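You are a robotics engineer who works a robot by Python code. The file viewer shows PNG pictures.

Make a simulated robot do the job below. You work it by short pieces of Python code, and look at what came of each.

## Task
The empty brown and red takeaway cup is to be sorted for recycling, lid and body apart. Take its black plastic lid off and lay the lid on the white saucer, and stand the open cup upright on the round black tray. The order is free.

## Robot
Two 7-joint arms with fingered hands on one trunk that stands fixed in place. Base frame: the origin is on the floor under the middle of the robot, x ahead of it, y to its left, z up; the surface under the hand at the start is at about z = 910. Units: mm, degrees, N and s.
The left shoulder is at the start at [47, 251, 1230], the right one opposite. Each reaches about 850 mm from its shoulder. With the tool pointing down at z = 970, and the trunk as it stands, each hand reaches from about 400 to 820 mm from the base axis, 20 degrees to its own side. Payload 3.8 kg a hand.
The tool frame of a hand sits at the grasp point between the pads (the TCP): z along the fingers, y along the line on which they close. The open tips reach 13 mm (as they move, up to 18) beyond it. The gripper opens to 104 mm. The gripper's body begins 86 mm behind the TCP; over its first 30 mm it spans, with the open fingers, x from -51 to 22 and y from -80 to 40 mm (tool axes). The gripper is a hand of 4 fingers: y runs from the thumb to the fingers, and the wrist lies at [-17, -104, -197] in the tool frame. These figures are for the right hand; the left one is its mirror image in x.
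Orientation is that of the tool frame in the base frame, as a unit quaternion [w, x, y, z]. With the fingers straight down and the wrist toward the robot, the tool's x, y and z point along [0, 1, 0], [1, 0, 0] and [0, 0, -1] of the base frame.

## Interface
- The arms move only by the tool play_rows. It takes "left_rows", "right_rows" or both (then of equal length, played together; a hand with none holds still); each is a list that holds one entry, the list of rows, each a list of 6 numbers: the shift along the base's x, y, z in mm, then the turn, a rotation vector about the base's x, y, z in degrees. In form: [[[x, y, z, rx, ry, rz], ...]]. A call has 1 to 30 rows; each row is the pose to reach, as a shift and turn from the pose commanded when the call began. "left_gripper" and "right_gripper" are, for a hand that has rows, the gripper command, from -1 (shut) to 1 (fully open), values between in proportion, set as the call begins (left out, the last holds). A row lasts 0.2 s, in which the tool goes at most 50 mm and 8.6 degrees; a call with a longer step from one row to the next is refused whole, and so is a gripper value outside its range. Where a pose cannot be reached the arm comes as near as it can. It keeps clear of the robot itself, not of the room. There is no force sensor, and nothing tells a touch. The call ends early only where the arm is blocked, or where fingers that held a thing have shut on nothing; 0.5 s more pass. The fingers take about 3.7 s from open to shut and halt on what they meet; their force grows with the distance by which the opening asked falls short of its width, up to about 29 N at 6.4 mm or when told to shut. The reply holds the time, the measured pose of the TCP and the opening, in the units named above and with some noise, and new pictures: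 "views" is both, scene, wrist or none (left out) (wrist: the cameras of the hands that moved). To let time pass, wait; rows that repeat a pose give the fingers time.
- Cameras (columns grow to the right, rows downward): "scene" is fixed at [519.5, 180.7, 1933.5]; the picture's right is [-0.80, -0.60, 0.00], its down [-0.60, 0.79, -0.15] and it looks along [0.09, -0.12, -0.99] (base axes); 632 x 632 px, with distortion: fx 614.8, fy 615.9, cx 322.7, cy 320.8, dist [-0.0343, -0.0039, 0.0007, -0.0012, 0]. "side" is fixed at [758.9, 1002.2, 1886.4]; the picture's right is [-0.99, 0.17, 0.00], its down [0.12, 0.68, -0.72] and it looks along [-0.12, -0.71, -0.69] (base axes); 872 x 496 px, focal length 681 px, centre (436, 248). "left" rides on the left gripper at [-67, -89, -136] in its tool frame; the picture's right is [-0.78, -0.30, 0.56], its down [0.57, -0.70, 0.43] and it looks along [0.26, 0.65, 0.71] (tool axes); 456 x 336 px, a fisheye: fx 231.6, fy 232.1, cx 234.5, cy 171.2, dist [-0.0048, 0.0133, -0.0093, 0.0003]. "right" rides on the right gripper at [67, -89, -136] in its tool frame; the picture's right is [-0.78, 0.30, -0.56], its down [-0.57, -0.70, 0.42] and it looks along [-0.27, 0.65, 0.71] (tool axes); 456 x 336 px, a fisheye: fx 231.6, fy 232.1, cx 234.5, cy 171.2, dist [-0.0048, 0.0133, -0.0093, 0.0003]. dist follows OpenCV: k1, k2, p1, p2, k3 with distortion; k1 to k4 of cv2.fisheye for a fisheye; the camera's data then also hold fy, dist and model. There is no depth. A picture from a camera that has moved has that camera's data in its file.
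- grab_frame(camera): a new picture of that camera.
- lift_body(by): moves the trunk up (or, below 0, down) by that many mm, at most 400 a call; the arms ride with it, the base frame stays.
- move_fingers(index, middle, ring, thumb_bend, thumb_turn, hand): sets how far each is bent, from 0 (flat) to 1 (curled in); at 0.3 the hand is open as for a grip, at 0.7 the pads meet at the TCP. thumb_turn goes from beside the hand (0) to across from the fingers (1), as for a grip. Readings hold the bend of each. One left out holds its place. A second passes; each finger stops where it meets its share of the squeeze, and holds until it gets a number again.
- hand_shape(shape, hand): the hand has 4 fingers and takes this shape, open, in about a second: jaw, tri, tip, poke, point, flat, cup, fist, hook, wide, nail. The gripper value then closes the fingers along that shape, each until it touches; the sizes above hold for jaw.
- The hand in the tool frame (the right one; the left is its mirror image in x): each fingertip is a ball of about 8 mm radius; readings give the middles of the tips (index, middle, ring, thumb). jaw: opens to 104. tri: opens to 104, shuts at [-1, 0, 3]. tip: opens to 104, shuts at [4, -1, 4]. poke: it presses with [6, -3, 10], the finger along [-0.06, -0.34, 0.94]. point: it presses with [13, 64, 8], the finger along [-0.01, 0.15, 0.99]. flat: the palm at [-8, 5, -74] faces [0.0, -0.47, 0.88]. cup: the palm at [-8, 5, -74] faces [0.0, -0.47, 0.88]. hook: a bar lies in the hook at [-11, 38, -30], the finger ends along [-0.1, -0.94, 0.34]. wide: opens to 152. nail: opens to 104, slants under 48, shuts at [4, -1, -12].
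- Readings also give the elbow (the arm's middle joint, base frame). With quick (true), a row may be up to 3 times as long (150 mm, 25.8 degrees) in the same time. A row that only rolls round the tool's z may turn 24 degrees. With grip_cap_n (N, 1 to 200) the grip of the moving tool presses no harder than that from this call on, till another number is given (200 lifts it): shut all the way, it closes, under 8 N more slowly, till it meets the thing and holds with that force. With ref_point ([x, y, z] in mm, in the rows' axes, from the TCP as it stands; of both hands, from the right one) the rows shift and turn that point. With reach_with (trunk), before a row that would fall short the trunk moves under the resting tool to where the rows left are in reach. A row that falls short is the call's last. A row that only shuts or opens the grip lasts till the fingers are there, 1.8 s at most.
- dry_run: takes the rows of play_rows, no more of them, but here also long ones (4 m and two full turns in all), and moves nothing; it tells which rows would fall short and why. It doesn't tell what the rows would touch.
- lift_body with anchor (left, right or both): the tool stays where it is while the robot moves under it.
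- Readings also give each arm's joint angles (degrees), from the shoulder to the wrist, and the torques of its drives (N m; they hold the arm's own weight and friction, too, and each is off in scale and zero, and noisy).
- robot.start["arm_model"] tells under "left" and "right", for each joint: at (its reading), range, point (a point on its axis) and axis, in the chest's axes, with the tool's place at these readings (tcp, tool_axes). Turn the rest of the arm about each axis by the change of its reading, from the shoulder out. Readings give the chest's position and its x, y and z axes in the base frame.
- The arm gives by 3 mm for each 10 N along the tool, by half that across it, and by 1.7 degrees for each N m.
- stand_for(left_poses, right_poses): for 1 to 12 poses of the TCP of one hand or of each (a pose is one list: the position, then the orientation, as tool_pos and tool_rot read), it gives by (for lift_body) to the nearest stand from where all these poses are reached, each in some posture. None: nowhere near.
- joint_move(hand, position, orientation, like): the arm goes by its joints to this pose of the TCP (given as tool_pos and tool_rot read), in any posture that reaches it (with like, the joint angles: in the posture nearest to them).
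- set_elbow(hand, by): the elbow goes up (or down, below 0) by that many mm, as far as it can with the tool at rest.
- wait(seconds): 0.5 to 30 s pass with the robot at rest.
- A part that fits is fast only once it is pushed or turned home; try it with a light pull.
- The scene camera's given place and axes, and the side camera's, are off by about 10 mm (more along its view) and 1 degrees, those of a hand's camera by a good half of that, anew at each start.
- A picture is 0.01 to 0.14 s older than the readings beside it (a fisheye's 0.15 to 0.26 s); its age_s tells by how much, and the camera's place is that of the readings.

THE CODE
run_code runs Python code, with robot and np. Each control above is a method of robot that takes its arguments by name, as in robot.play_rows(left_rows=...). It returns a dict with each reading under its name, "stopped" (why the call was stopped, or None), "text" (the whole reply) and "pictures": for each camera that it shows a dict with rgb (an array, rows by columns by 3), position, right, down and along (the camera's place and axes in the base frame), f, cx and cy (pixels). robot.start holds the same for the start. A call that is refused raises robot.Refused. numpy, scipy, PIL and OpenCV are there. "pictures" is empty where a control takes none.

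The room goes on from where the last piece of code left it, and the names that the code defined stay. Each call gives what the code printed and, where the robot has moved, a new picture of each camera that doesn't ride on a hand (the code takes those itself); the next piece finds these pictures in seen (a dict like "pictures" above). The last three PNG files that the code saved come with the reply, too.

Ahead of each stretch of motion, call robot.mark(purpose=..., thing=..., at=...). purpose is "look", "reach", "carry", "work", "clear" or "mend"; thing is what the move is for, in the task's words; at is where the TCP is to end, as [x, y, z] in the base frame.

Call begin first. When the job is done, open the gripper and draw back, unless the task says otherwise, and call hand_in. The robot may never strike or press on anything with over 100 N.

Request:
begin()

```text
The code runs in /workdir/runs/start0.
time: 0.0
left_tool_pos: [475.8, 227.4, 1217.8]
left_tool_rot: [-0.001, 0.707, 0.707, -0.001]
left_grip_width: 103.8
left_shape: jaw
left_bend: [0.3, 0.3, 0.3, 0.3, 0.98]
left_fingertips: [[-12.0, 59.0, 2.9], [11.5, 59.7, 3.9], [34.8, 60.0, 0.0], [0.3, -59.6, 0.7]]
left_joint angles: [86.3, 43.0, -41.5, 118.3, 66.7, -115.5, 56.1]
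left_joint torques: [20.1, -0.9, 5.61, -1.46, -0.58, 0.05, 0.15]
left_elbow: [296.4, 454.6, 1220.2]
right_tool_pos: [577.4, -154.0, 1210.8]
right_tool_rot: [0.0, 0.707, 0.707, -0.001]
right_grip_width: 103.7
right_shape: jaw
right_bend: [0.3, 0.3, 0.3, 0.3, 0.98]
right_fingertips: [[11.5, 59.7, 3.3], [-11.0, 59.7, 4.1], [-35.1, 59.0, -0.4], [-0.2, -60.3, 1.9]]
right_joint angles: [85.7, 22.9, -43.1, 94.7, 47.2, -111.9, 45.3]
right_joint torques: [21.38, 1.03, 3.74, 1.83, -0.4, 0.64, -0.15]
right_elbow: [351.4, -356.5, 1205.3]
trunk travel left (down, up): [-381.0, 375.0]
chest position: [33.0, 1.0, 1230.4]
chest axes: [[0.9971, -0.0004, -0.0766], [0.0004, 1.0, -0.0004], [0.0766, 0.0003, 0.9971]]
at 0 s; pictures: scene, side
```

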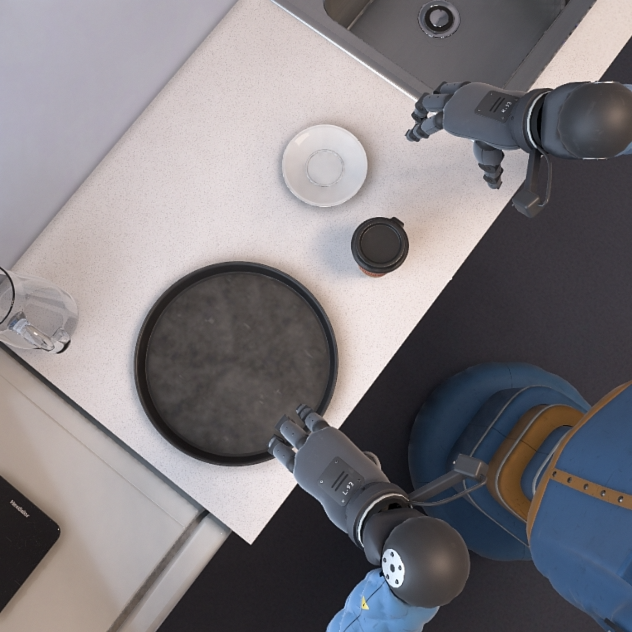

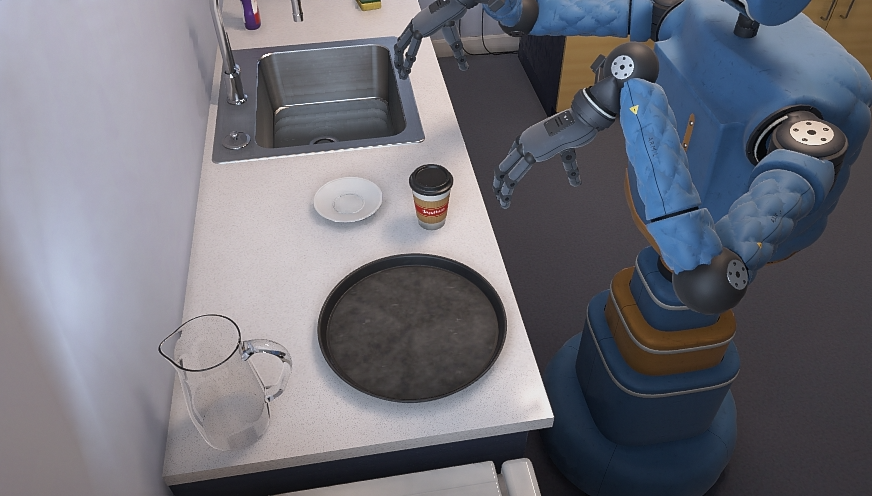

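```python
import cv2, json
from PIL import Image
print(robot.start.keys())
print(robot.start["arm_model"])
P = robot.start["pictures"]
for k,v in P.items():
    print(k, {a:(b if a!='rgb' else b.shape) for a,b in v.items()})
def crop(p, box, s, name):
    im = Image.fromarray(p['rgb'].astype(np.uint8)).crop(box)
    im = im.resize((im.width*s, im.height*s), Image.LANCZOS)
    im.save(name)
crop(P['scene'], (330,195,430,295), 9, 'a.png')
crop(P['side'], (385,145,480,240), 9, 'b.png')
l = robot.grab_frame(camera='left'); r = robot.grab_frame(camera='right')
print(l.keys())
L=l['pictures']['left'];R=r['pictures']['right']
Image.fromarray(np.hstack([L['rgb'],R['rgb']])).resize((1824,672),Image.LANCZOS).save('c.png')
for v in (L,R): print({a:(b if a!='rgb' else b.shape) for a,b in v.items()})
```

```text
dict_keys(['stopped', 'text', 'time', 'left_tool_pos', 'left_tool_rot', 'left_grip_width', 'left_shape', 'left_bend', 'left_fingertips', 'left_joint angles', 'left_joint torques', 'left_elbow', 'right_tool_pos', 'right_tool_rot', 'right_grip_width', 'right_shape', 'right_bend', 'right_fingertips', 'right_joint angles', 'right_joint torques', 'right_elbow', 'trunk travel left (down, up)', 'chest position', 'chest axes', 'pictures', 'arm_model'])
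{'left': {'at': [86.28, 42.96, -41.46, 118.27, 66.72, -115.49, 56.14], 'range': [[-66.0, 170.0], [-23.0, 147.0], [-147.0, 147.0], [2.0, 144.0], [-164.0, 164.0], [-115.0, 115.0], [-172.0, 172.0]], 'point': [[15.5, 181.2, 0.7], [15.5, 250.2, 0.7], [86.1, 316.1, -3.6], [265.6, 455.6, 7.6], [300.3, 395.2, 79.0], [318.8, 243.4, 211.6], [355.2, 243.4, 170.4]], 'axis': [[0.0, -1.0, -0.0004], [0.0613, -0.0004, 0.9981], [-0.7304, -0.6816, 0.0446], [0.4692, -0.5481, -0.6924], [-0.0912, 0.7498, -0.6554], [-0.6215, -0.5571, -0.5508], [-0.6631, -0.0004, 0.7486]], 'slides': [False, False, False, False, False, False, False], 'tcp': [438.4, 226.7, 23.9], 'tool_axes': [[-0.0001, 1.0, 0.0004], [0.9969, 0.0001, 0.079], [0.079, 0.0005, -0.9969]]}, 'right': {'at': [85.72, 22.88, -43.11, 94.68, 47.23, -111.95, 45.27], 'range': [[-66.0, 170.0], [-23.0, 147.0], [-147.0, 147.0], [2.0, 144.0], [-164.0, 164.0], [-115.0, 115.0], [-172.0, 172.0]], 'point': [[15.5, -182.1, 0.6], [15.5, -251.1, 0.5], [104.4, -288.7, -5.8], [321.1, -357.8, 0.4], [371.9, -305.0, 68.0], [420.6, -171.6, 212.2], [457.1, -171.6, 171.1]], 'axis': [[0.0, -1.0, -0.0004], [-0.071, 0.0004, -0.9975], [0.919, -0.3888, -0.0656], [-0.2346, -0.6729, 0.7015], [0.2407, 0.659, 0.7126], [0.532, -0.7036, 0.471], [0.663, 0.0002, -0.7487]], 'slides': [False, False, False, False, False, False, False], 'tcp': [540.3, -154.8, 24.6], 'tool_axes': [[-0.0002, 1.0, 0.0], [0.9969, 0.0002, 0.0789], [0.0789, 0.0001, -0.9969]]}}
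scene {'position': array([ 519.5,  180.7, 1933.5]), 'right': array([-0.7983, -0.6023,  0.    ]), 'down': array([-0.5954,  0.7891, -0.1511]), 'along': array([ 0.091 , -0.1206, -0.9885]), 'f': 614.8, 'cx': 322.7, 'cy': 320.8, 'fy': 615.9, 'dist': array([-0.0343, -0.0039,  0.0007, -0.0012,  0.    ]), 'model': 'radial', 'age_s': 0.084, 'rgb': (632, 632, 3)}
right {'position': array([ 487.8,  -87.2, 1347.4]), 'right': array([ 0.2971, -0.7757,  0.5567]), 'down': array([-0.7023, -0.5726, -0.4229]), 'along': array([ 0.6468, -0.2654, -0.715 ]), 'f': 231.6, 'cx': 234.5, 'cy': 171.2, 'fy': 232.1, 'dist': array([-0.0048,  0.0133, -0.0093,  0.0003]), 'model': 'fisheye', 'age_s': 0.242, 'rgb': (336, 456, 3)}
left {'position': array([ 387.4,  160.2, 1355.2]), 'right': array([-0.2973, -0.7762, -0.5559]), 'down': array([-0.7009,  0.5728, -0.425 ]), 'along': array([ 0.6484,  0.2633, -0.7143]), 'f': 231.6, 'cx': 234.5, 'cy': 171.2, 'fy': 232.1, 'dist': array([-0.0048,  0.0133, -0.0093,  0.0003]), 'model': 'fisheye', 'age_s': 0.174, 'rgb': (336, 456, 3)}
side {'position': array([ 758.9, 1002.2, 1886.4]), 'right': array([-0.9858,  0.168 ,  0.    ]), 'down': array([ 0.1167,  0.6849, -0.7192]), 'along': array([-0.1208, -0.709 , -0.6948]), 'f': 681.4, 'cx': 436.0, 'cy': 248.0, 'age_s': 0.082, 'rgb': (496, 872, 3)}
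dict_keys(['stopped', 'text', 'taken', 'pictures'])
{'position': array([ 387.4,  160.2, 1355.2]), 'right': array([-0.2973, -0.7762, -0.5559]), 'down': array([-0.7009,  0.5728, -0.425 ]), 'along': array([ 0.6484,  0.2633, -0.7143]), 'f': 231.6, 'cx': 234.5, 'cy': 171.2, 'fy': 232.1, 'dist': array([-0.0048,  0.0133, -0.0093,  0.0003]), 'model': 'fisheye', 'age_s': 0.174, 'rgb': (336, 456, 3)}
{'position': array([ 487.8,  -87.2, 1347.4]), 'right': array([ 0.2971, -0.7757,  0.5567]), 'down': array([-0.7023, -0.5726, -0.4229]), 'along': array([ 0.6468, -0.2654, -0.715 ]), 'f': 231.6, 'cx': 234.5, 'cy': 171.2, 'fy': 232.1, 'dist': array([-0.0048,  0.0133, -0.0093,  0.0003]), 'model': 'fisheye', 'age_s': 0.242, 'rgb': (336, 456, 3)}
at 0 s; pictures: a.png, b.png, c.png
```

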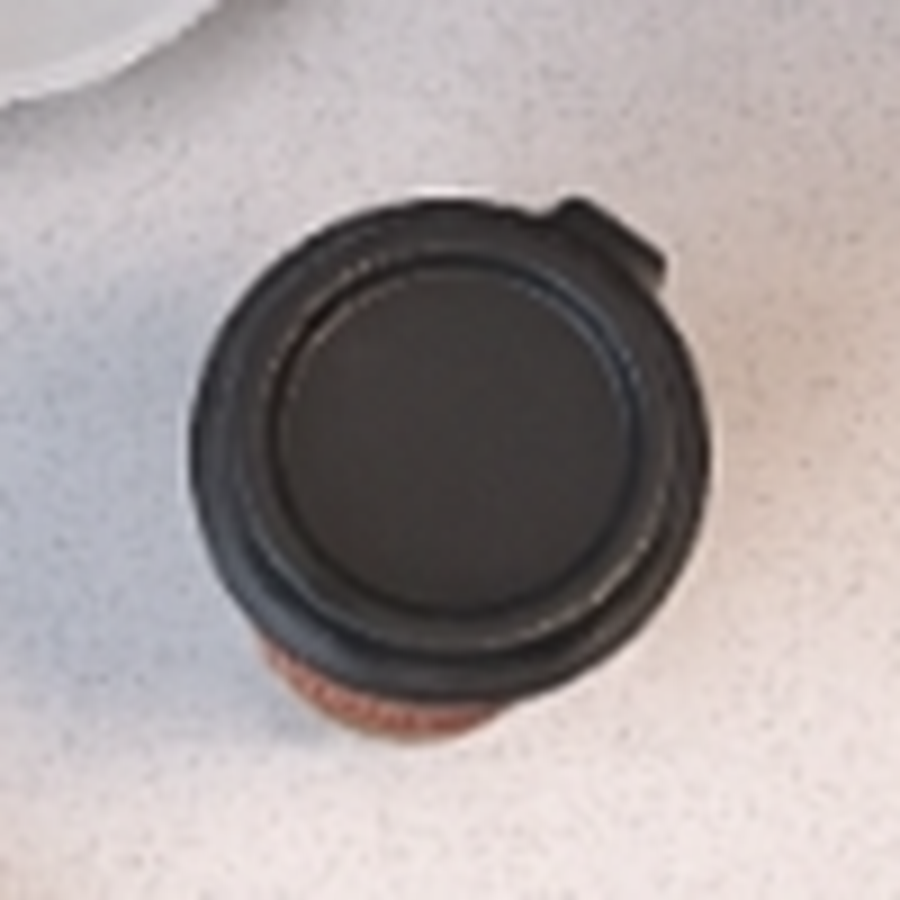

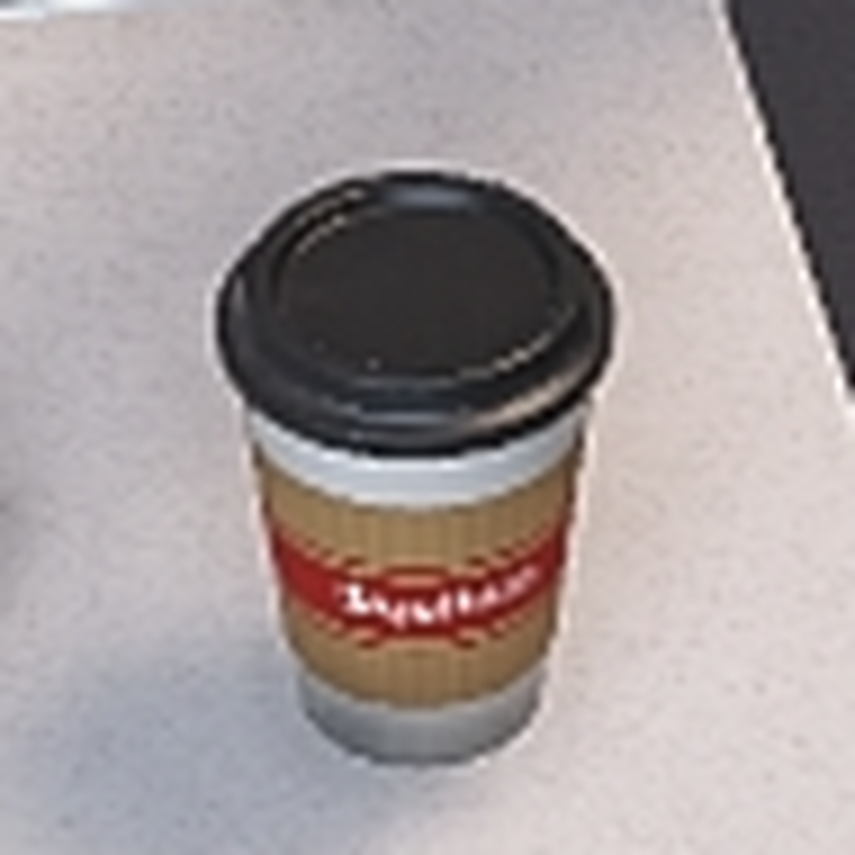

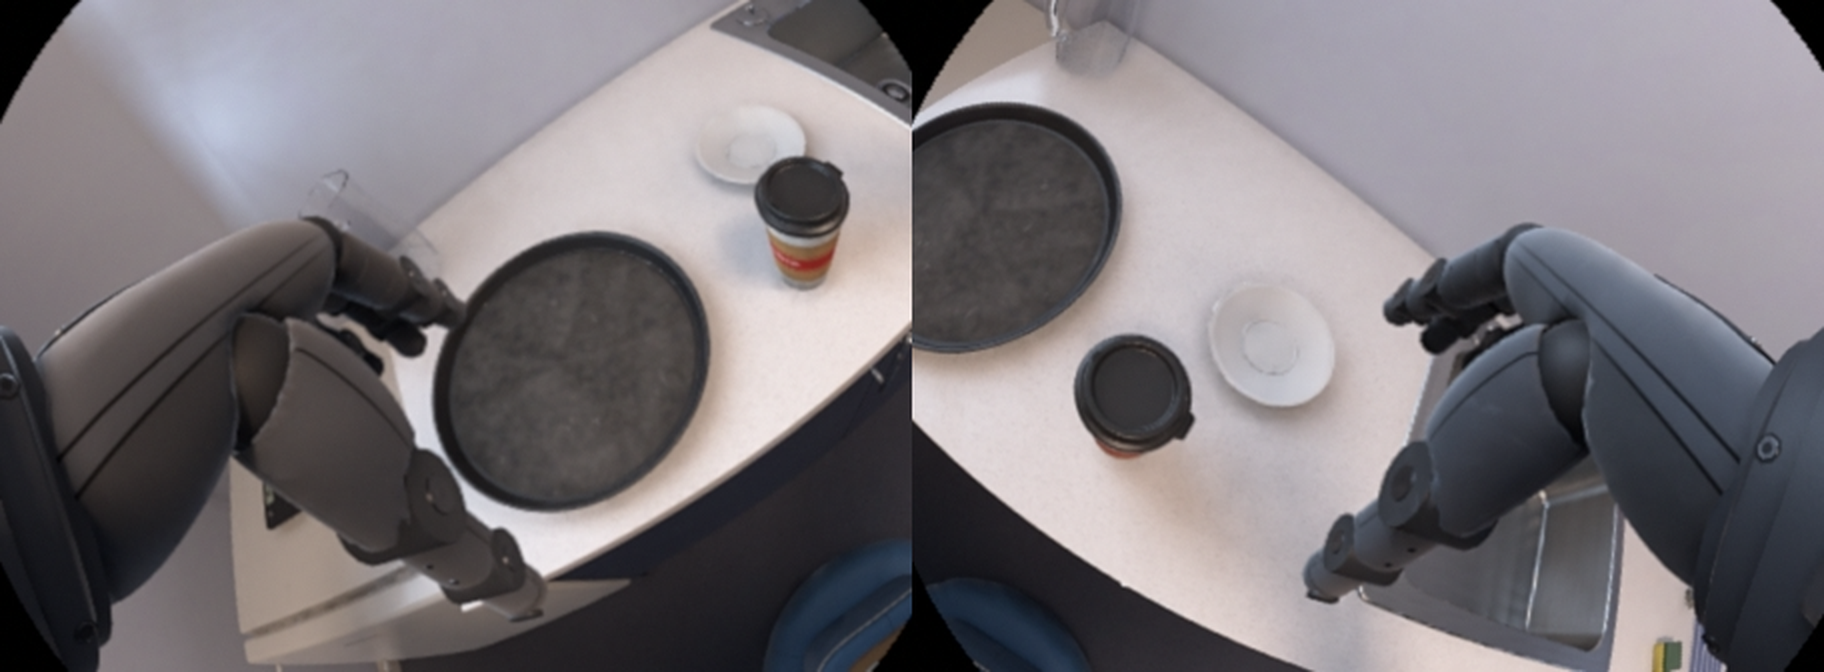

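```python
from scipy.spatial.transform import Rotation as Rot
from scipy.optimize import least_squares
def K(p): return np.array([[p['f'],0,p['cx']],[0,p.get('fy',p['f']),p['cy']],[0,0,1.]])
def Rc(p): return np.array([p['right'],p['down'],p['along']])
def proj(p,X):
    X=np.atleast_2d(np.array(X,float)); c=(X-p['position'])@Rc(p).T
    m=p.get('model')
    if m=='fisheye':
        r=np.hypot(c[:,0],c[:,1]); th=np.arctan2(r,c[:,2]); k=p['dist']
        td=th*(1+k[0]*th**2+k[1]*th**4+k[2]*th**6+k[3]*th**8)
        s=td/np.maximum(r,1e-9)
        return np.c_[p['f']*c[:,0]*s+p['cx'],p['fy']*c[:,1]*s+p['cy']]
    d=p.get('dist',np.zeros(5))
    return cv2.projectPoints(c.reshape(-1,1,3),np.zeros(3),np.zeros(3),K(p),np.array(d,float))[0].reshape(-1,2)
def ray(p,uv):
    uv=np.array(uv,float).reshape(-1,1,2)
    if p.get('model')=='fisheye':
        n=cv2.fisheye.undistortPoints(uv,K(p),np.array(p['dist'],float)).reshape(-1,2)
    else:
        n=cv2.undistortPoints(uv,K(p),np.array(p.get('dist',np.zeros(5)),float)).reshape(-1,2)
    d=np.c_[n,np.ones(len(n))]@Rc(p)
    return d/np.linalg.norm(d,axis=1,keepdims=True)
def onz(p,uv,z):
    d=ray(p,uv); t=(z-p['position'][2])/d[:,2]
    return p['position']+d*t[:,None]
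def tri(obs):
    A=np.zeros((3,3));b=np.zeros(3)
    for p,uv in obs:
        d=ray(p,uv)[0];M=np.eye(3)-np.outer(d,d);A+=M;b+=M@p['position']
    X=np.linalg.solve(A,b)
    return X,[np.round(proj(p,X)[0]-uv,1) for p,uv in obs]
S,D=P['scene'],P['side']
lid=[(S,(330+457/9-.5,195+437/9-.5)),(D,(385+417/9-.5,145+287/9-.5)),(L,(803/2-.5,189/2-.5)),(R,((1135-912)/2-.5,387/2-.5))]
print('lid top',tri(lid)); print(tri(lid[:2]),tri(lid[2:]))
sau=[(S,(325,167)),(D,(348,203)),(L,(750/2,150/2)),(R,((1270-912)/2,347/2))]
print('saucer',tri(sau),tri(sau[2:]))
tr=[(S,(238,363)),(D,(413,331)),(L,(573/2,372/2))]
print('tray',tri(tr))
crop(L,(360,60,440,160),9,'a.png');crop(R,(70,155,150,245),10,'b.png')
crop(D,(300,140,520,420),4,'c.png')
```

```text
lid top (array([ 594.78684159,  -56.98149019, 1046.96290292]), [array([-1.7, 11.3]), array([-3. ,  0.7]), array([ 0.9, -6.4]), array([3.1, 4.5])])
(array([ 595.25452941,  -71.50864308, 1039.98476559]), [array([3.4, 4.8]), array([-4.3, -0.9])]) (array([ 596.52821393,  -50.44746445, 1037.85731439]), [array([-2. , -1.4]), array([-0.8,  3. ])])
saucer (array([ 761.02588898, -136.3658133 ,  933.43189656]), [array([-3.4, 11.5]), array([-1.7,  1.3]), array([ 1. , -5.1]), array([3.4, 3. ])]) (array([ 765.06152078, -128.78511286,  921.81401344]), [array([-1.4, -1. ]), array([-0.6,  1.9])])
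tray (array([672.29237413, 210.90956806, 905.15139655]), [array([ 0.8, 10.7]), array([-2.9,  0.5]), array([ 3.1, -5.8])])
at 0 s; pictures: a.png, b.png, c.png
```

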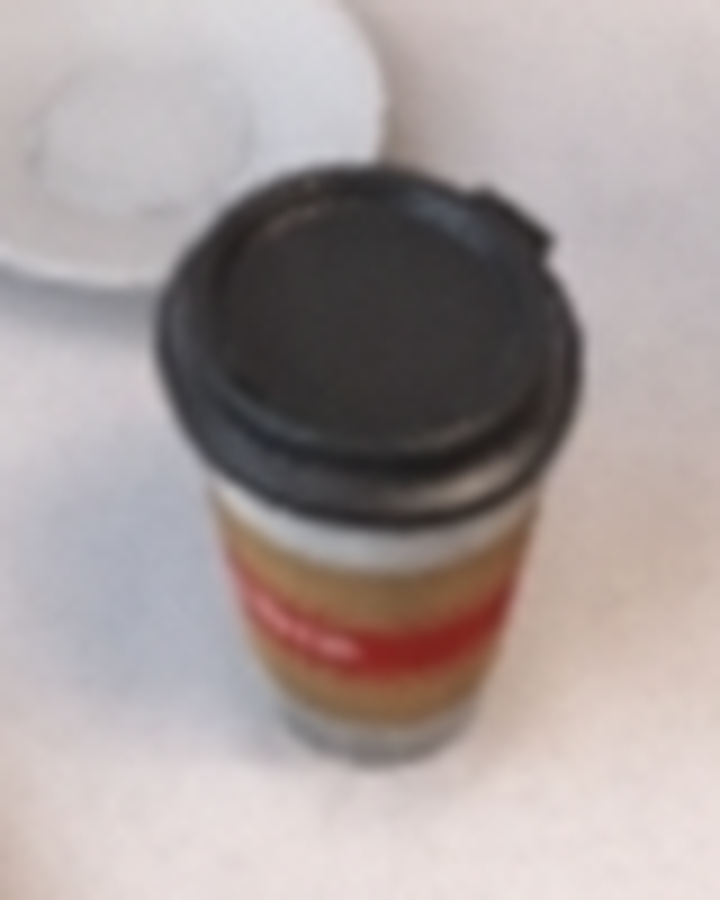

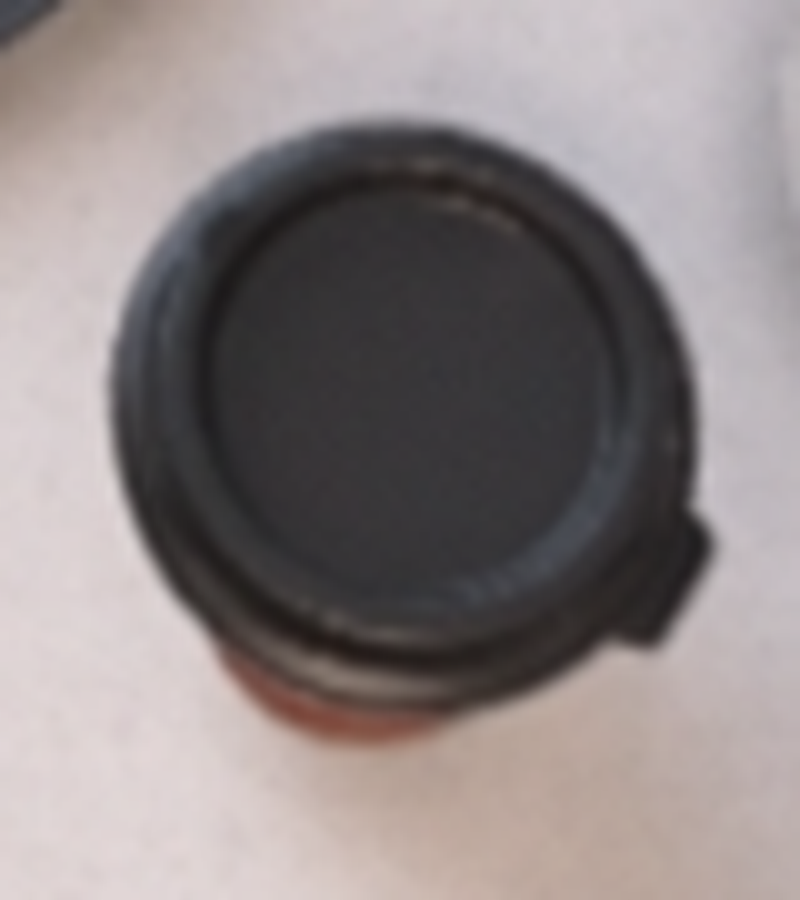

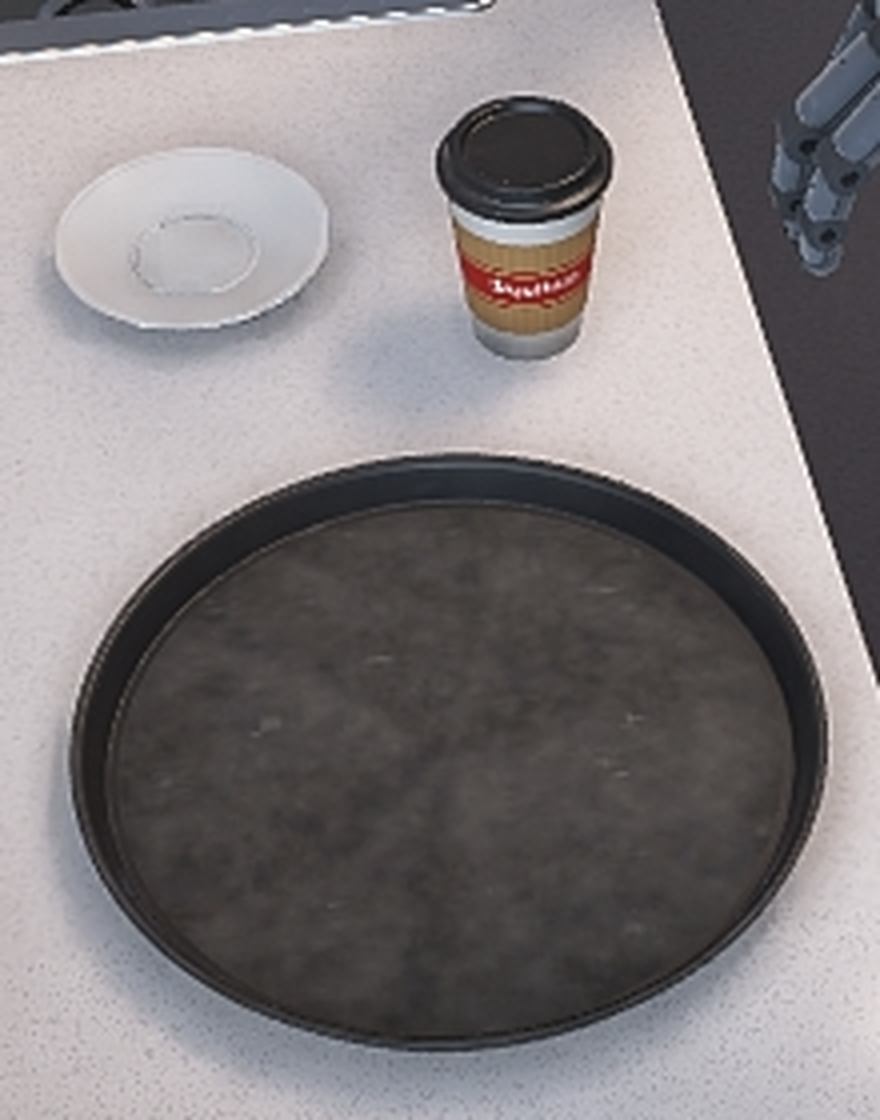

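```python
from PIL import ImageDraw
def q2R(q): return Rot.from_quat([q[1],q[2],q[3],q[0]]).as_matrix()
def R2q(M):
    q=Rot.from_matrix(M).as_quat(); return [q[3],q[0],q[1],q[2]]
def tips(r,h): return np.array(r[h+'_tool_pos'])+np.array(r[h+'_fingertips'])@q2R(r[h+'_tool_rot']).T
def view(p,box,s,pts=(),lines=(),gamma=1.0,grid=0):
    a=(255*(p['rgb']/255.)**gamma).astype(np.uint8)
    im=Image.fromarray(a).crop(box); im=im.resize((im.width*s,im.height*s),Image.BICUBIC)
    d=ImageDraw.Draw(im)
    f=lambda uv:((uv[0]+.5-box[0])*s,(uv[1]+.5-box[1])*s)
    if grid:
        for u in range((box[0]//grid+1)*grid,box[2],grid):
            x=f((u,0))[0]; d.line([(x,0),(x,8)],fill='yellow'); d.text((x+2,8),str(u),fill='yellow')
        for v in range((box[1]//grid+1)*grid,box[3],grid):
            y=f((0,v))[1]; d.line([(0,y),(8,y)],fill='yellow'); d.text((10,y-4),str(v),fill='yellow')
    cols=['red','lime','cyan','yellow','magenta','orange']
    if len(pts):
        for i,uv in enumerate(proj(p,pts)):
            x,y=f(uv); d.ellipse([x-3,y-3,x+3,y+3],fill=cols[i%6])
    for i,ln in enumerate(lines):
        d.line([f(uv) for uv in proj(p,ln)],fill=cols[i%6])
    return im
def hcat(ims):
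    W=sum(i.width for i in ims);H=max(i.height for i in ims);o=Image.new('RGB',(W,H));x=0
    for i in ims:o.paste(i,(x,0));x+=i.width
    return o
def ball(p,X,r=8):
    d=X-p['position'];d/=np.linalg.norm(d);a=np.cross(d,[0.3,0.1,1]);a/=np.linalg.norm(a);b=np.cross(d,a)
    t=np.linspace(0,2*np.pi,30)[:,None];return X+r*(np.cos(t)*a+np.sin(t)*b)
st=robot.start
TL,TR=tips(st,'left'),tips(st,'right')
hcat([view(S,(395,75,525,205),7,TR,[ball(S,x) for x in TR],.7,10),view(S,(255,385,385,515),7,TL,[ball(S,x) for x in TL],.7,10)]).save('a.png')
hcat([view(D,(380,0,490,100),8,TR,[ball(D,x) for x in TR],.7,10),view(D,(485,120,595,220),8,TL,[ball(D,x) for x in TL],.7,10)]).save('b.png')
hcat([view(R,(170,120,330,320),5,TR,[ball(R,x) for x in TR],.7,10),view(L,(150,120,310,320),5,TL,[ball(L,x) for x in TL],.7,10)]).save('c.png')
```

```text
at 0 s; pictures: a.png, b.png, c.png
```

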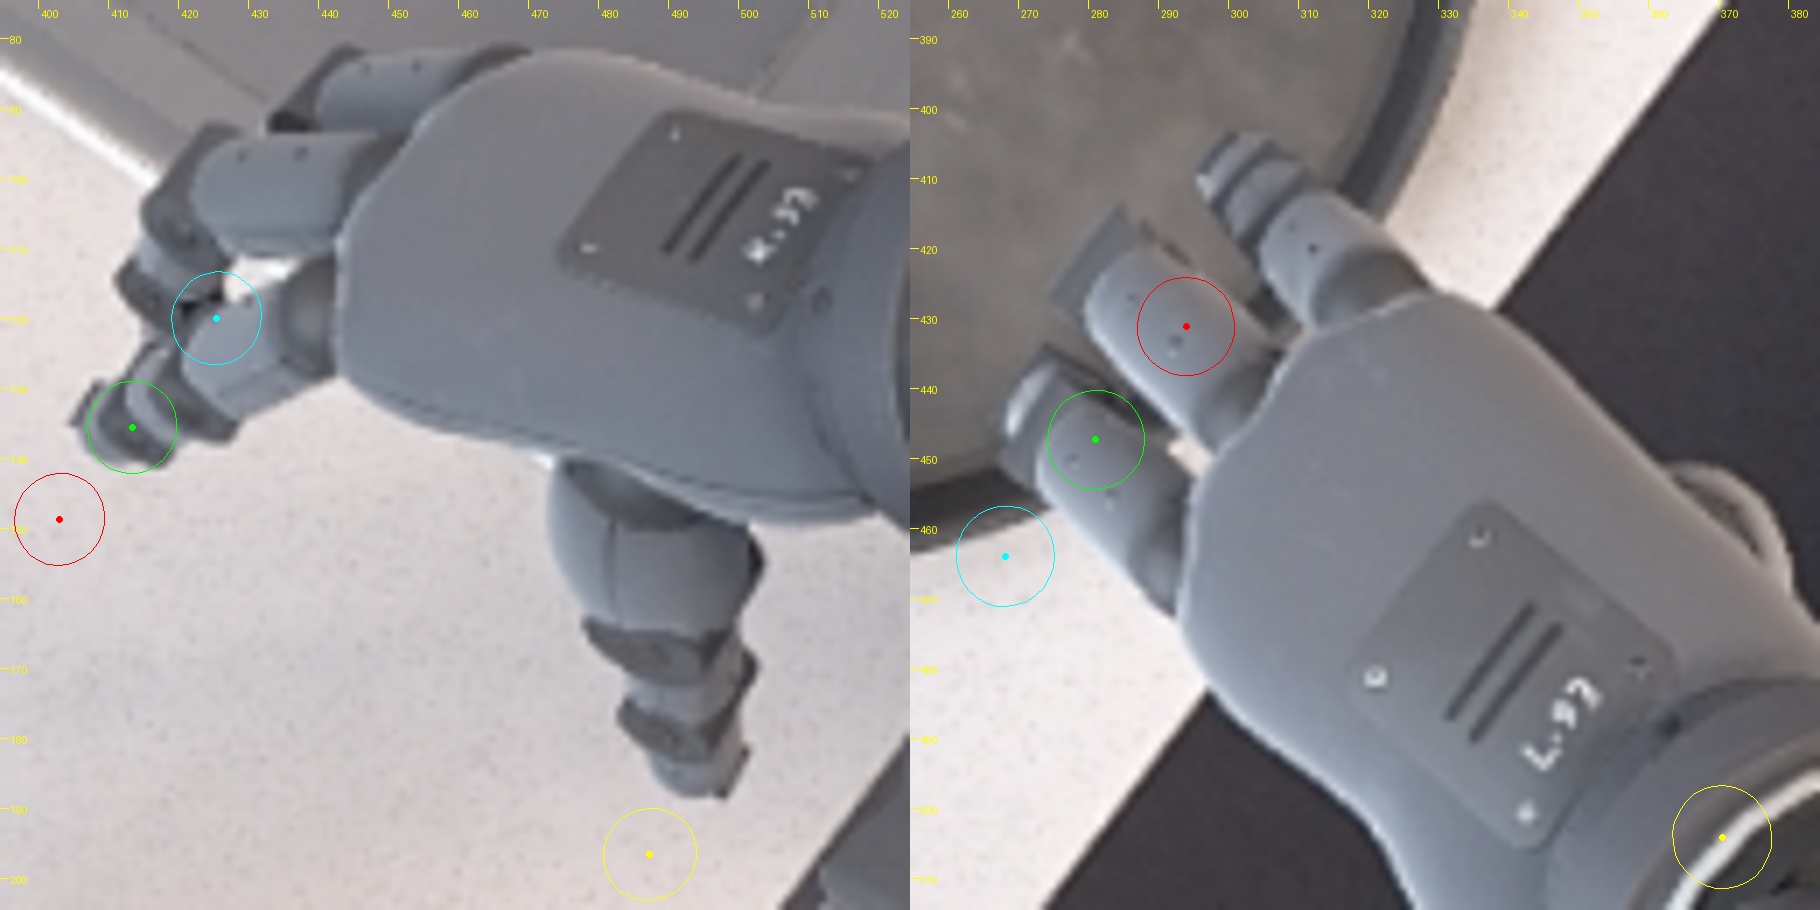

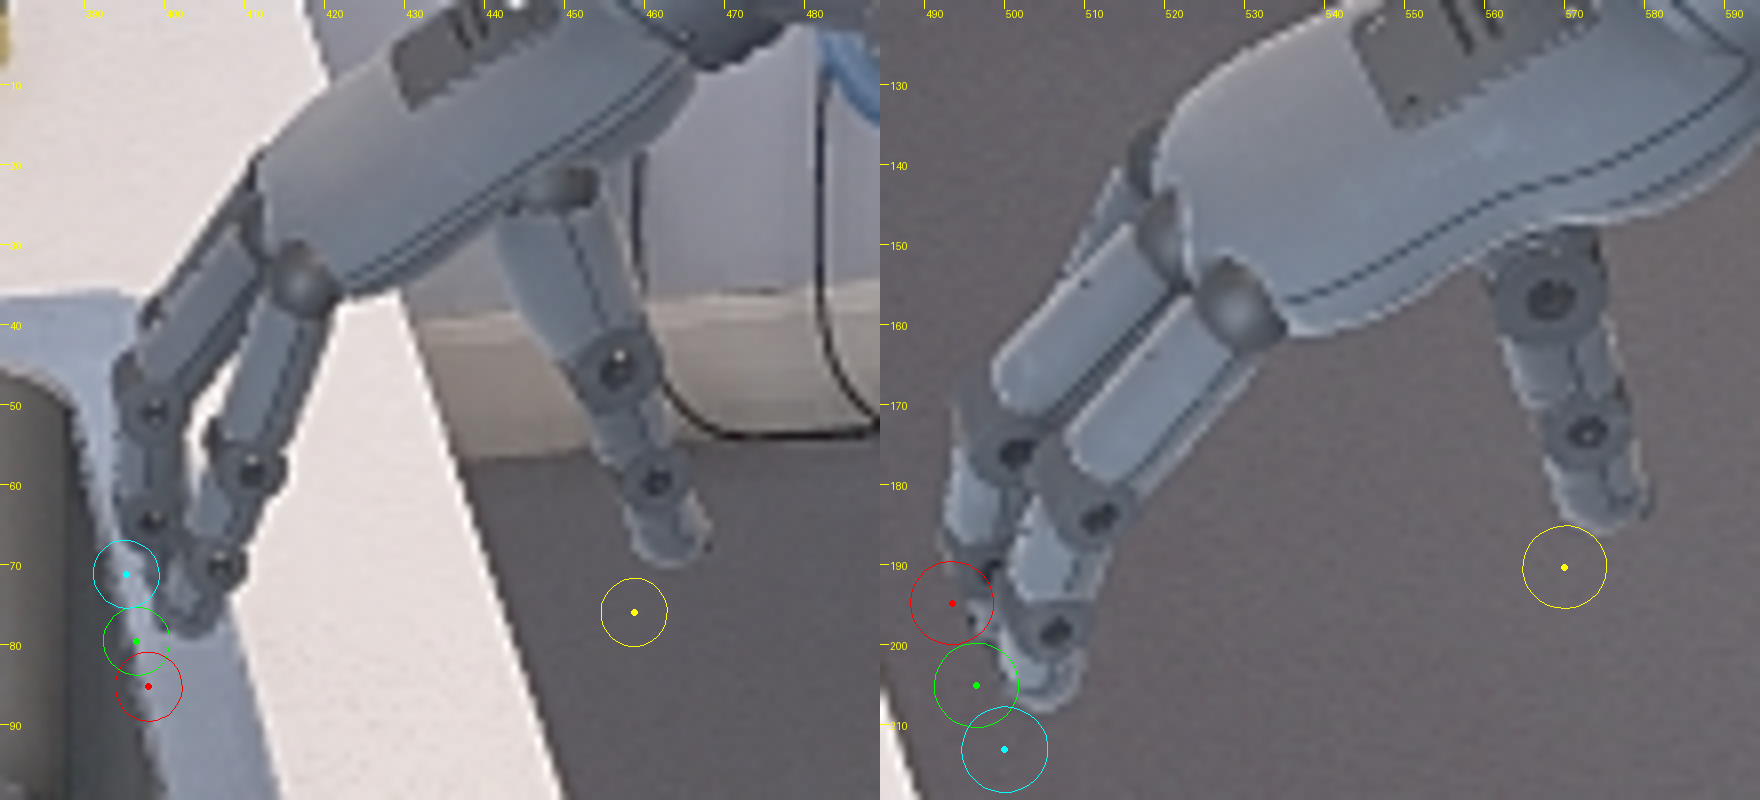

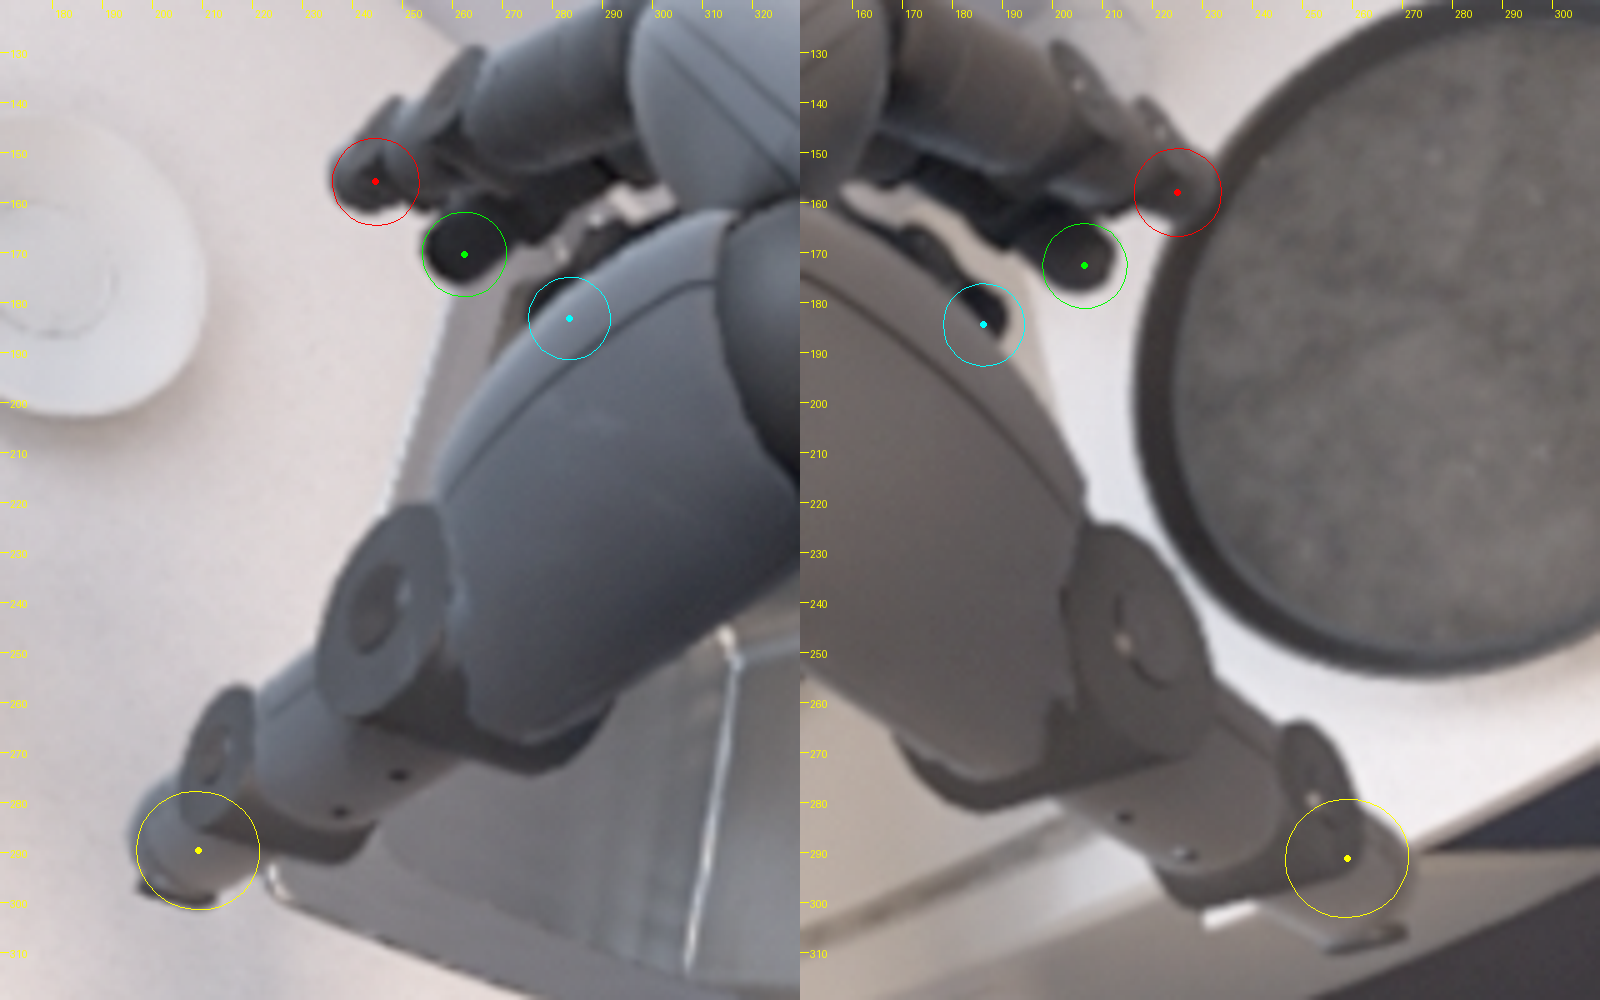

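```python
def adj(p,c):
    q=dict(p); M=Rc(p)  # rows: axes
    M2=Rot.from_rotvec(np.radians(c[3:])).as_matrix()@M
    q['right'],q['down'],q['along']=M2
    q['position']=p['position']+c[:3]@M
    return q
cams={'S':S,'D':D,'L':L,'R':R}
known=[('S',TR[0],(411,135.5)),('S',TR[3],(493.7,182.5)),
       ('D',TR[0],(402.5,75)),('D',TR[3],(463,66)),('D',TL[2],(504.5,203.5)),('D',TL[3],(574.3,181)),
       ('R',TR[0],(243,154.5)),('R',TR[1],(261.5,169)),('R',TR[3],(207.5,287.5)),
       ('L',TL[0],(224.5,157.5)),('L',TL[1],(205,170.3)),('L',TL[3],(259.5,294))]
free={'lid':dict(zip('SDLR',[u for _,u in lid])),'sau':dict(zip('SDLR',[u for _,u in sau]))}
free['lid']['L']=(360+375/9-.5,60+315/9-.5); free['lid']['R']=(70+412/10-.5,155+395/10-.5)
free['sau']['D']=(300+195/4-.5,140+255/4-.5);free['sau']['L']=(360+148/9-.5,60+135/9-.5)
sig={'S':[8,8,14,.8,.8,.8],'D':[8,8,14,.8,.8,.8],'L':[4,4,6,.5,.5,.5],'R':[4,4,6,.5,.5,.5]}
def res(x):
    C={k:adj(cams[k],x[6*i:6*i+6]) for i,k in enumerate('SDLR')}
    o=[x[6*i:6*i+6]/sig[k] for i,k in enumerate('SDLR')]
    for k,X,uv in known:o.append((proj(C[k],X)[0]-uv)/1.3)
    for j,(n,ob) in enumerate(free.items()):
        for k,uv in ob.items(): o.append((proj(C[k],x[24+3*j:27+3*j])[0]-uv)/.7)
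    return np.concatenate(o)
x0=np.r_[np.zeros(24),595,-50,1040,760,-130,920]
s=least_squares(res,x0);print(np.round(s.x[:24].reshape(4,6),2),s.x[24:],s.cost)
C={k:adj(cams[k],s.x[6*i:6*i+6]) for i,k in enumerate('SDLR')}
xc=s.x[:24].copy()
def circ(c,r,n=72,a0=0,a1=360):
    t=np.radians(np.linspace(a0,a1,n));return np.c_[c[0]+r*np.cos(t),c[1]+r*np.sin(t),np.full(n,c[2])]
print(tri([(C['S'],(237,363)),(C['D'],(412,325)),(C['L'],(573/2,370/2))]))
print(onz(C['S'],[(135,363),(339,363),(237,261),(237,466)],935))
print(onz(C['S'],[(282,165),(368,165),(325,124),(325,207)],930))
print(onz(C['S'],[(351,245),(408.5,245),(380,216.5),(380,273)],1030))
```

```text
[[ -1.88   4.28 -14.85   1.24   0.58   0.38]
 [  1.24   2.34   0.     0.67   0.44  -0.04]
 [  0.27   1.13   5.32  -0.07   0.1    0.43]
 [  0.83  -0.13  -0.32   0.5   -0.04   0.3 ]] [ 599.35030224  -51.46022821 1030.50643009  768.87870732 -132.06402747
  916.15000733] 6.835968577794523
(array([675.73099193, 224.94814078, 907.00298007]), [array([ 3.4, -1.2]), array([2. , 2.7]), array([-2.1, -2.4])])
[[808.92064377 331.99342771 935.        ]
 [541.16556526 126.67695184 935.        ]
 [781.5709217   94.76190008 935.        ]
 [571.19244967 359.06891639 935.        ]]
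[[ 826.81400883  -85.77424171  930.        ]
 [ 708.41425556 -176.06789543  930.        ]
 [ 813.21974052 -190.55891131  930.        ]
 [ 721.808822    -71.13640301  930.        ]]
[[ 633.48827117  -22.16977292 1030.        ]
 [ 563.58719671  -75.67710563 1030.        ]
 [ 625.14738716  -85.21668886 1030.        ]
 [ 572.13659725  -14.19037425 1030.        ]]
at 0 s; pictures: none, as the robot has not moved
```

```python
cx,cy=599,-50.5
def cupl(cx,cy,prof): return [circ((cx,cy,z),r) for z,r in prof]
prof=[(1034,36),(1022,44),(1016,44),(910,28)]
ln=cupl(cx,cy,prof)
hcat([view(C['S'],(340,205,420,290),10,(),ln,.6,10),view(C['D'],(395,152,470,237),10,(),ln,.6,10)]).save('a.png')
hcat([view(C['L'],(365,70,440,155),10,(),ln,.6,10),view(C['R'],(72,158,150,240),10,(),ln,.6,10)]).save('b.png')
ln2=[circ((675,228,935),169),circ((767.5,-131,930),75)]
hcat([view(C['D'],(300,140,520,420),3,(),ln2,.8,20),view(C['L'],(200,30,440,280),3,(),ln2,.8,20),view(C['R'],(0,30,220,240),3,(),ln2,.8,20)]).save('c.png')
```

```text
at 0 s; pictures: a.png, b.png
```

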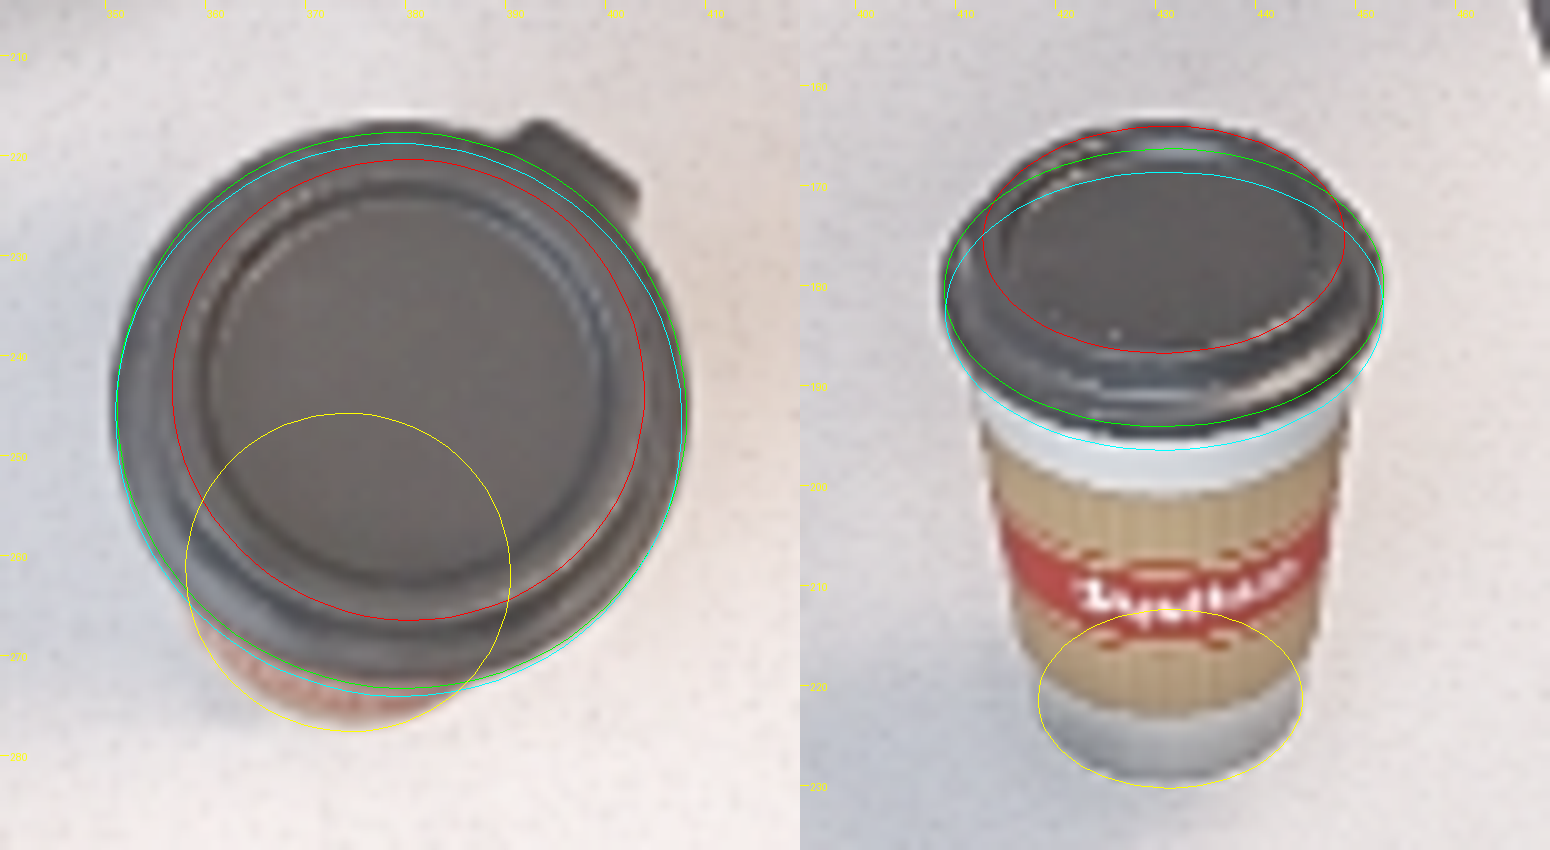

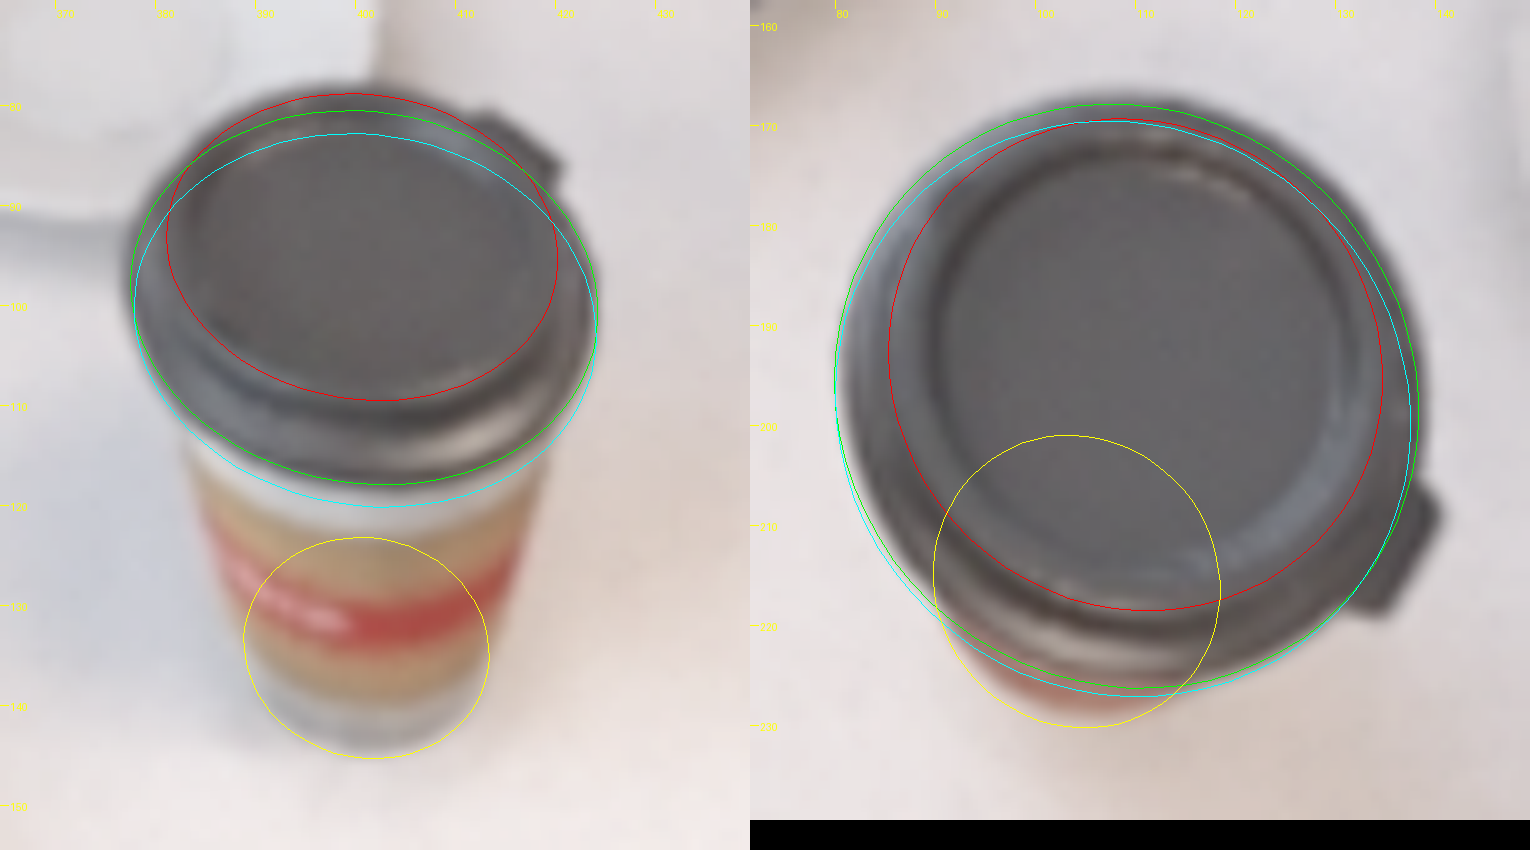

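```python
from scipy.ndimage import map_coordinates, gaussian_filter
def edges(p,c,r,sign,w=5,n=60,minG=3,ch=None):
    g=p['rgb'].astype(float); g=g.mean(2) if ch is None else ch(g)
    U=proj(p,circ(c,r,n+1)[:-1]);U2=proj(p,circ(c,r,n+1,0.5,360.5)[:-1]);c0=proj(p,c)[0];out=[]
    for u,u2 in zip(U,U2):
        t=u2-u;t/=np.linalg.norm(t);nn=np.array([t[1],-t[0]]);nn*=np.sign(nn@(u-c0))
        ss=np.arange(-w,w+.01,.1);pts=u+ss[:,None]*nn
        if pts.min()<1 or pts[:,0].max()>g.shape[1]-2 or pts[:,1].max()>g.shape[0]-2: continue
        v=map_coordinates(g,[pts[:,1],pts[:,0]],order=1);dv=gaussian_filter(v,6,order=1)*10
        dv=dv*sign if sign else abs(dv)
        i=dv.argmax()
        if dv[i]>minG and 3<i<len(ss)-4: out.append(pts[i])
    return np.array(out)
E={}
for k in 'SDLR':
    E['tray',k]=edges(C[k],(675,228,935),169,1,7,minG=22)
    E['sau',k]=edges(C[k],(767.5,-131,930),75,1,4,minG=1.2,ch=lambda g:g[...,0]-g[...,2])
    print(k,len(E['tray',k]),len(E['sau',k]))
def cres(p,uv,c,r):
    X=onz(p,uv,c[2]);d=X[:,:2]-c[:2];rr=np.linalg.norm(d,axis=1)
    Y=np.c_[c[:2]+d/rr[:,None]*r,X[:,2]]
    return np.linalg.norm(proj(p,Y)-uv,axis=1)*np.sign(rr-r)
def res2(x):
    Cc={k:adj(cams[k],x[6*i:6*i+6]) for i,k in enumerate('SDLR')}
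    o=[res(x[:30])]
    for (n,k),uv in E.items():
        q=x[30:34] if n=='tray' else x[34:38]
        if len(uv): o.append(cres(Cc[k],uv,q[:3],q[3])/(0.7 if n=='tray' else 1.2))
    return np.concatenate(o)
s2=least_squares(res2,np.r_[s.x,675,228,935,169,767,-131,930,75],loss='soft_l1')
np.set_printoptions(suppress=True,precision=2,linewidth=150)
print(s2.x[:24].reshape(4,6),s2.x[24:],s2.cost)
xc=s2.x[:24].copy();C={k:adj(cams[k],xc[6*i:6*i+6]) for i,k in enumerate('SDLR')}
ln2=[circ(s2.x[30:33],s2.x[33]),circ(s2.x[34:37],s2.x[37]),circ((*s2.x[30:32],914),158),circ((*s2.x[34:36],916),31)]
hcat([view(C['D'],(300,140,520,420),4,(),ln2,.8,20),view(C['R'],(0,30,220,240),4,(),ln2,.8,20)]).save('a.png')
hcat([view(C['L'],(200,30,440,280),4,(),ln2,.8,20),view(C['S'],(120,110,420,480),3,(),ln2,.8,20)]).save('b.png')
print('edge',onz(C['S'],[(251,544),(452,277),(600,78)],910),onz(C['D'],[(553,420)],910))
print('corner',tri([(C['S'],(251,544)),(C['D'],(553.5,418))]))
```

```text
S 59 39
D 60 36
L 58 24
R 38 30
[[  1.27   2.62 -16.84   1.36   0.88   0.26]
 [  1.88  -4.36  -6.68   1.04   0.51  -0.1 ]
 [  0.6    0.81   5.24   0.     0.22   0.44]
 [  1.34  -1.08  -1.33   0.73   0.05   0.03]] [ 600.1   -50.63 1029.51  770.87 -131.99  913.11  680.89  230.59  932.98  170.11  772.65 -127.4   928.45   76.52] 46.46782935235492
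edge [[ 478.38  450.4   910.  ]
 [ 477.75 -108.1   910.  ]
 [ 477.65 -569.96  910.  ]] [[481.34 456.51 910.  ]]
corner (array([478.4 , 451.22, 906.62]), [array([-0.1, -0.1]), array([0.1, 0. ])])
at 0 s; pictures: a.png, b.png
```

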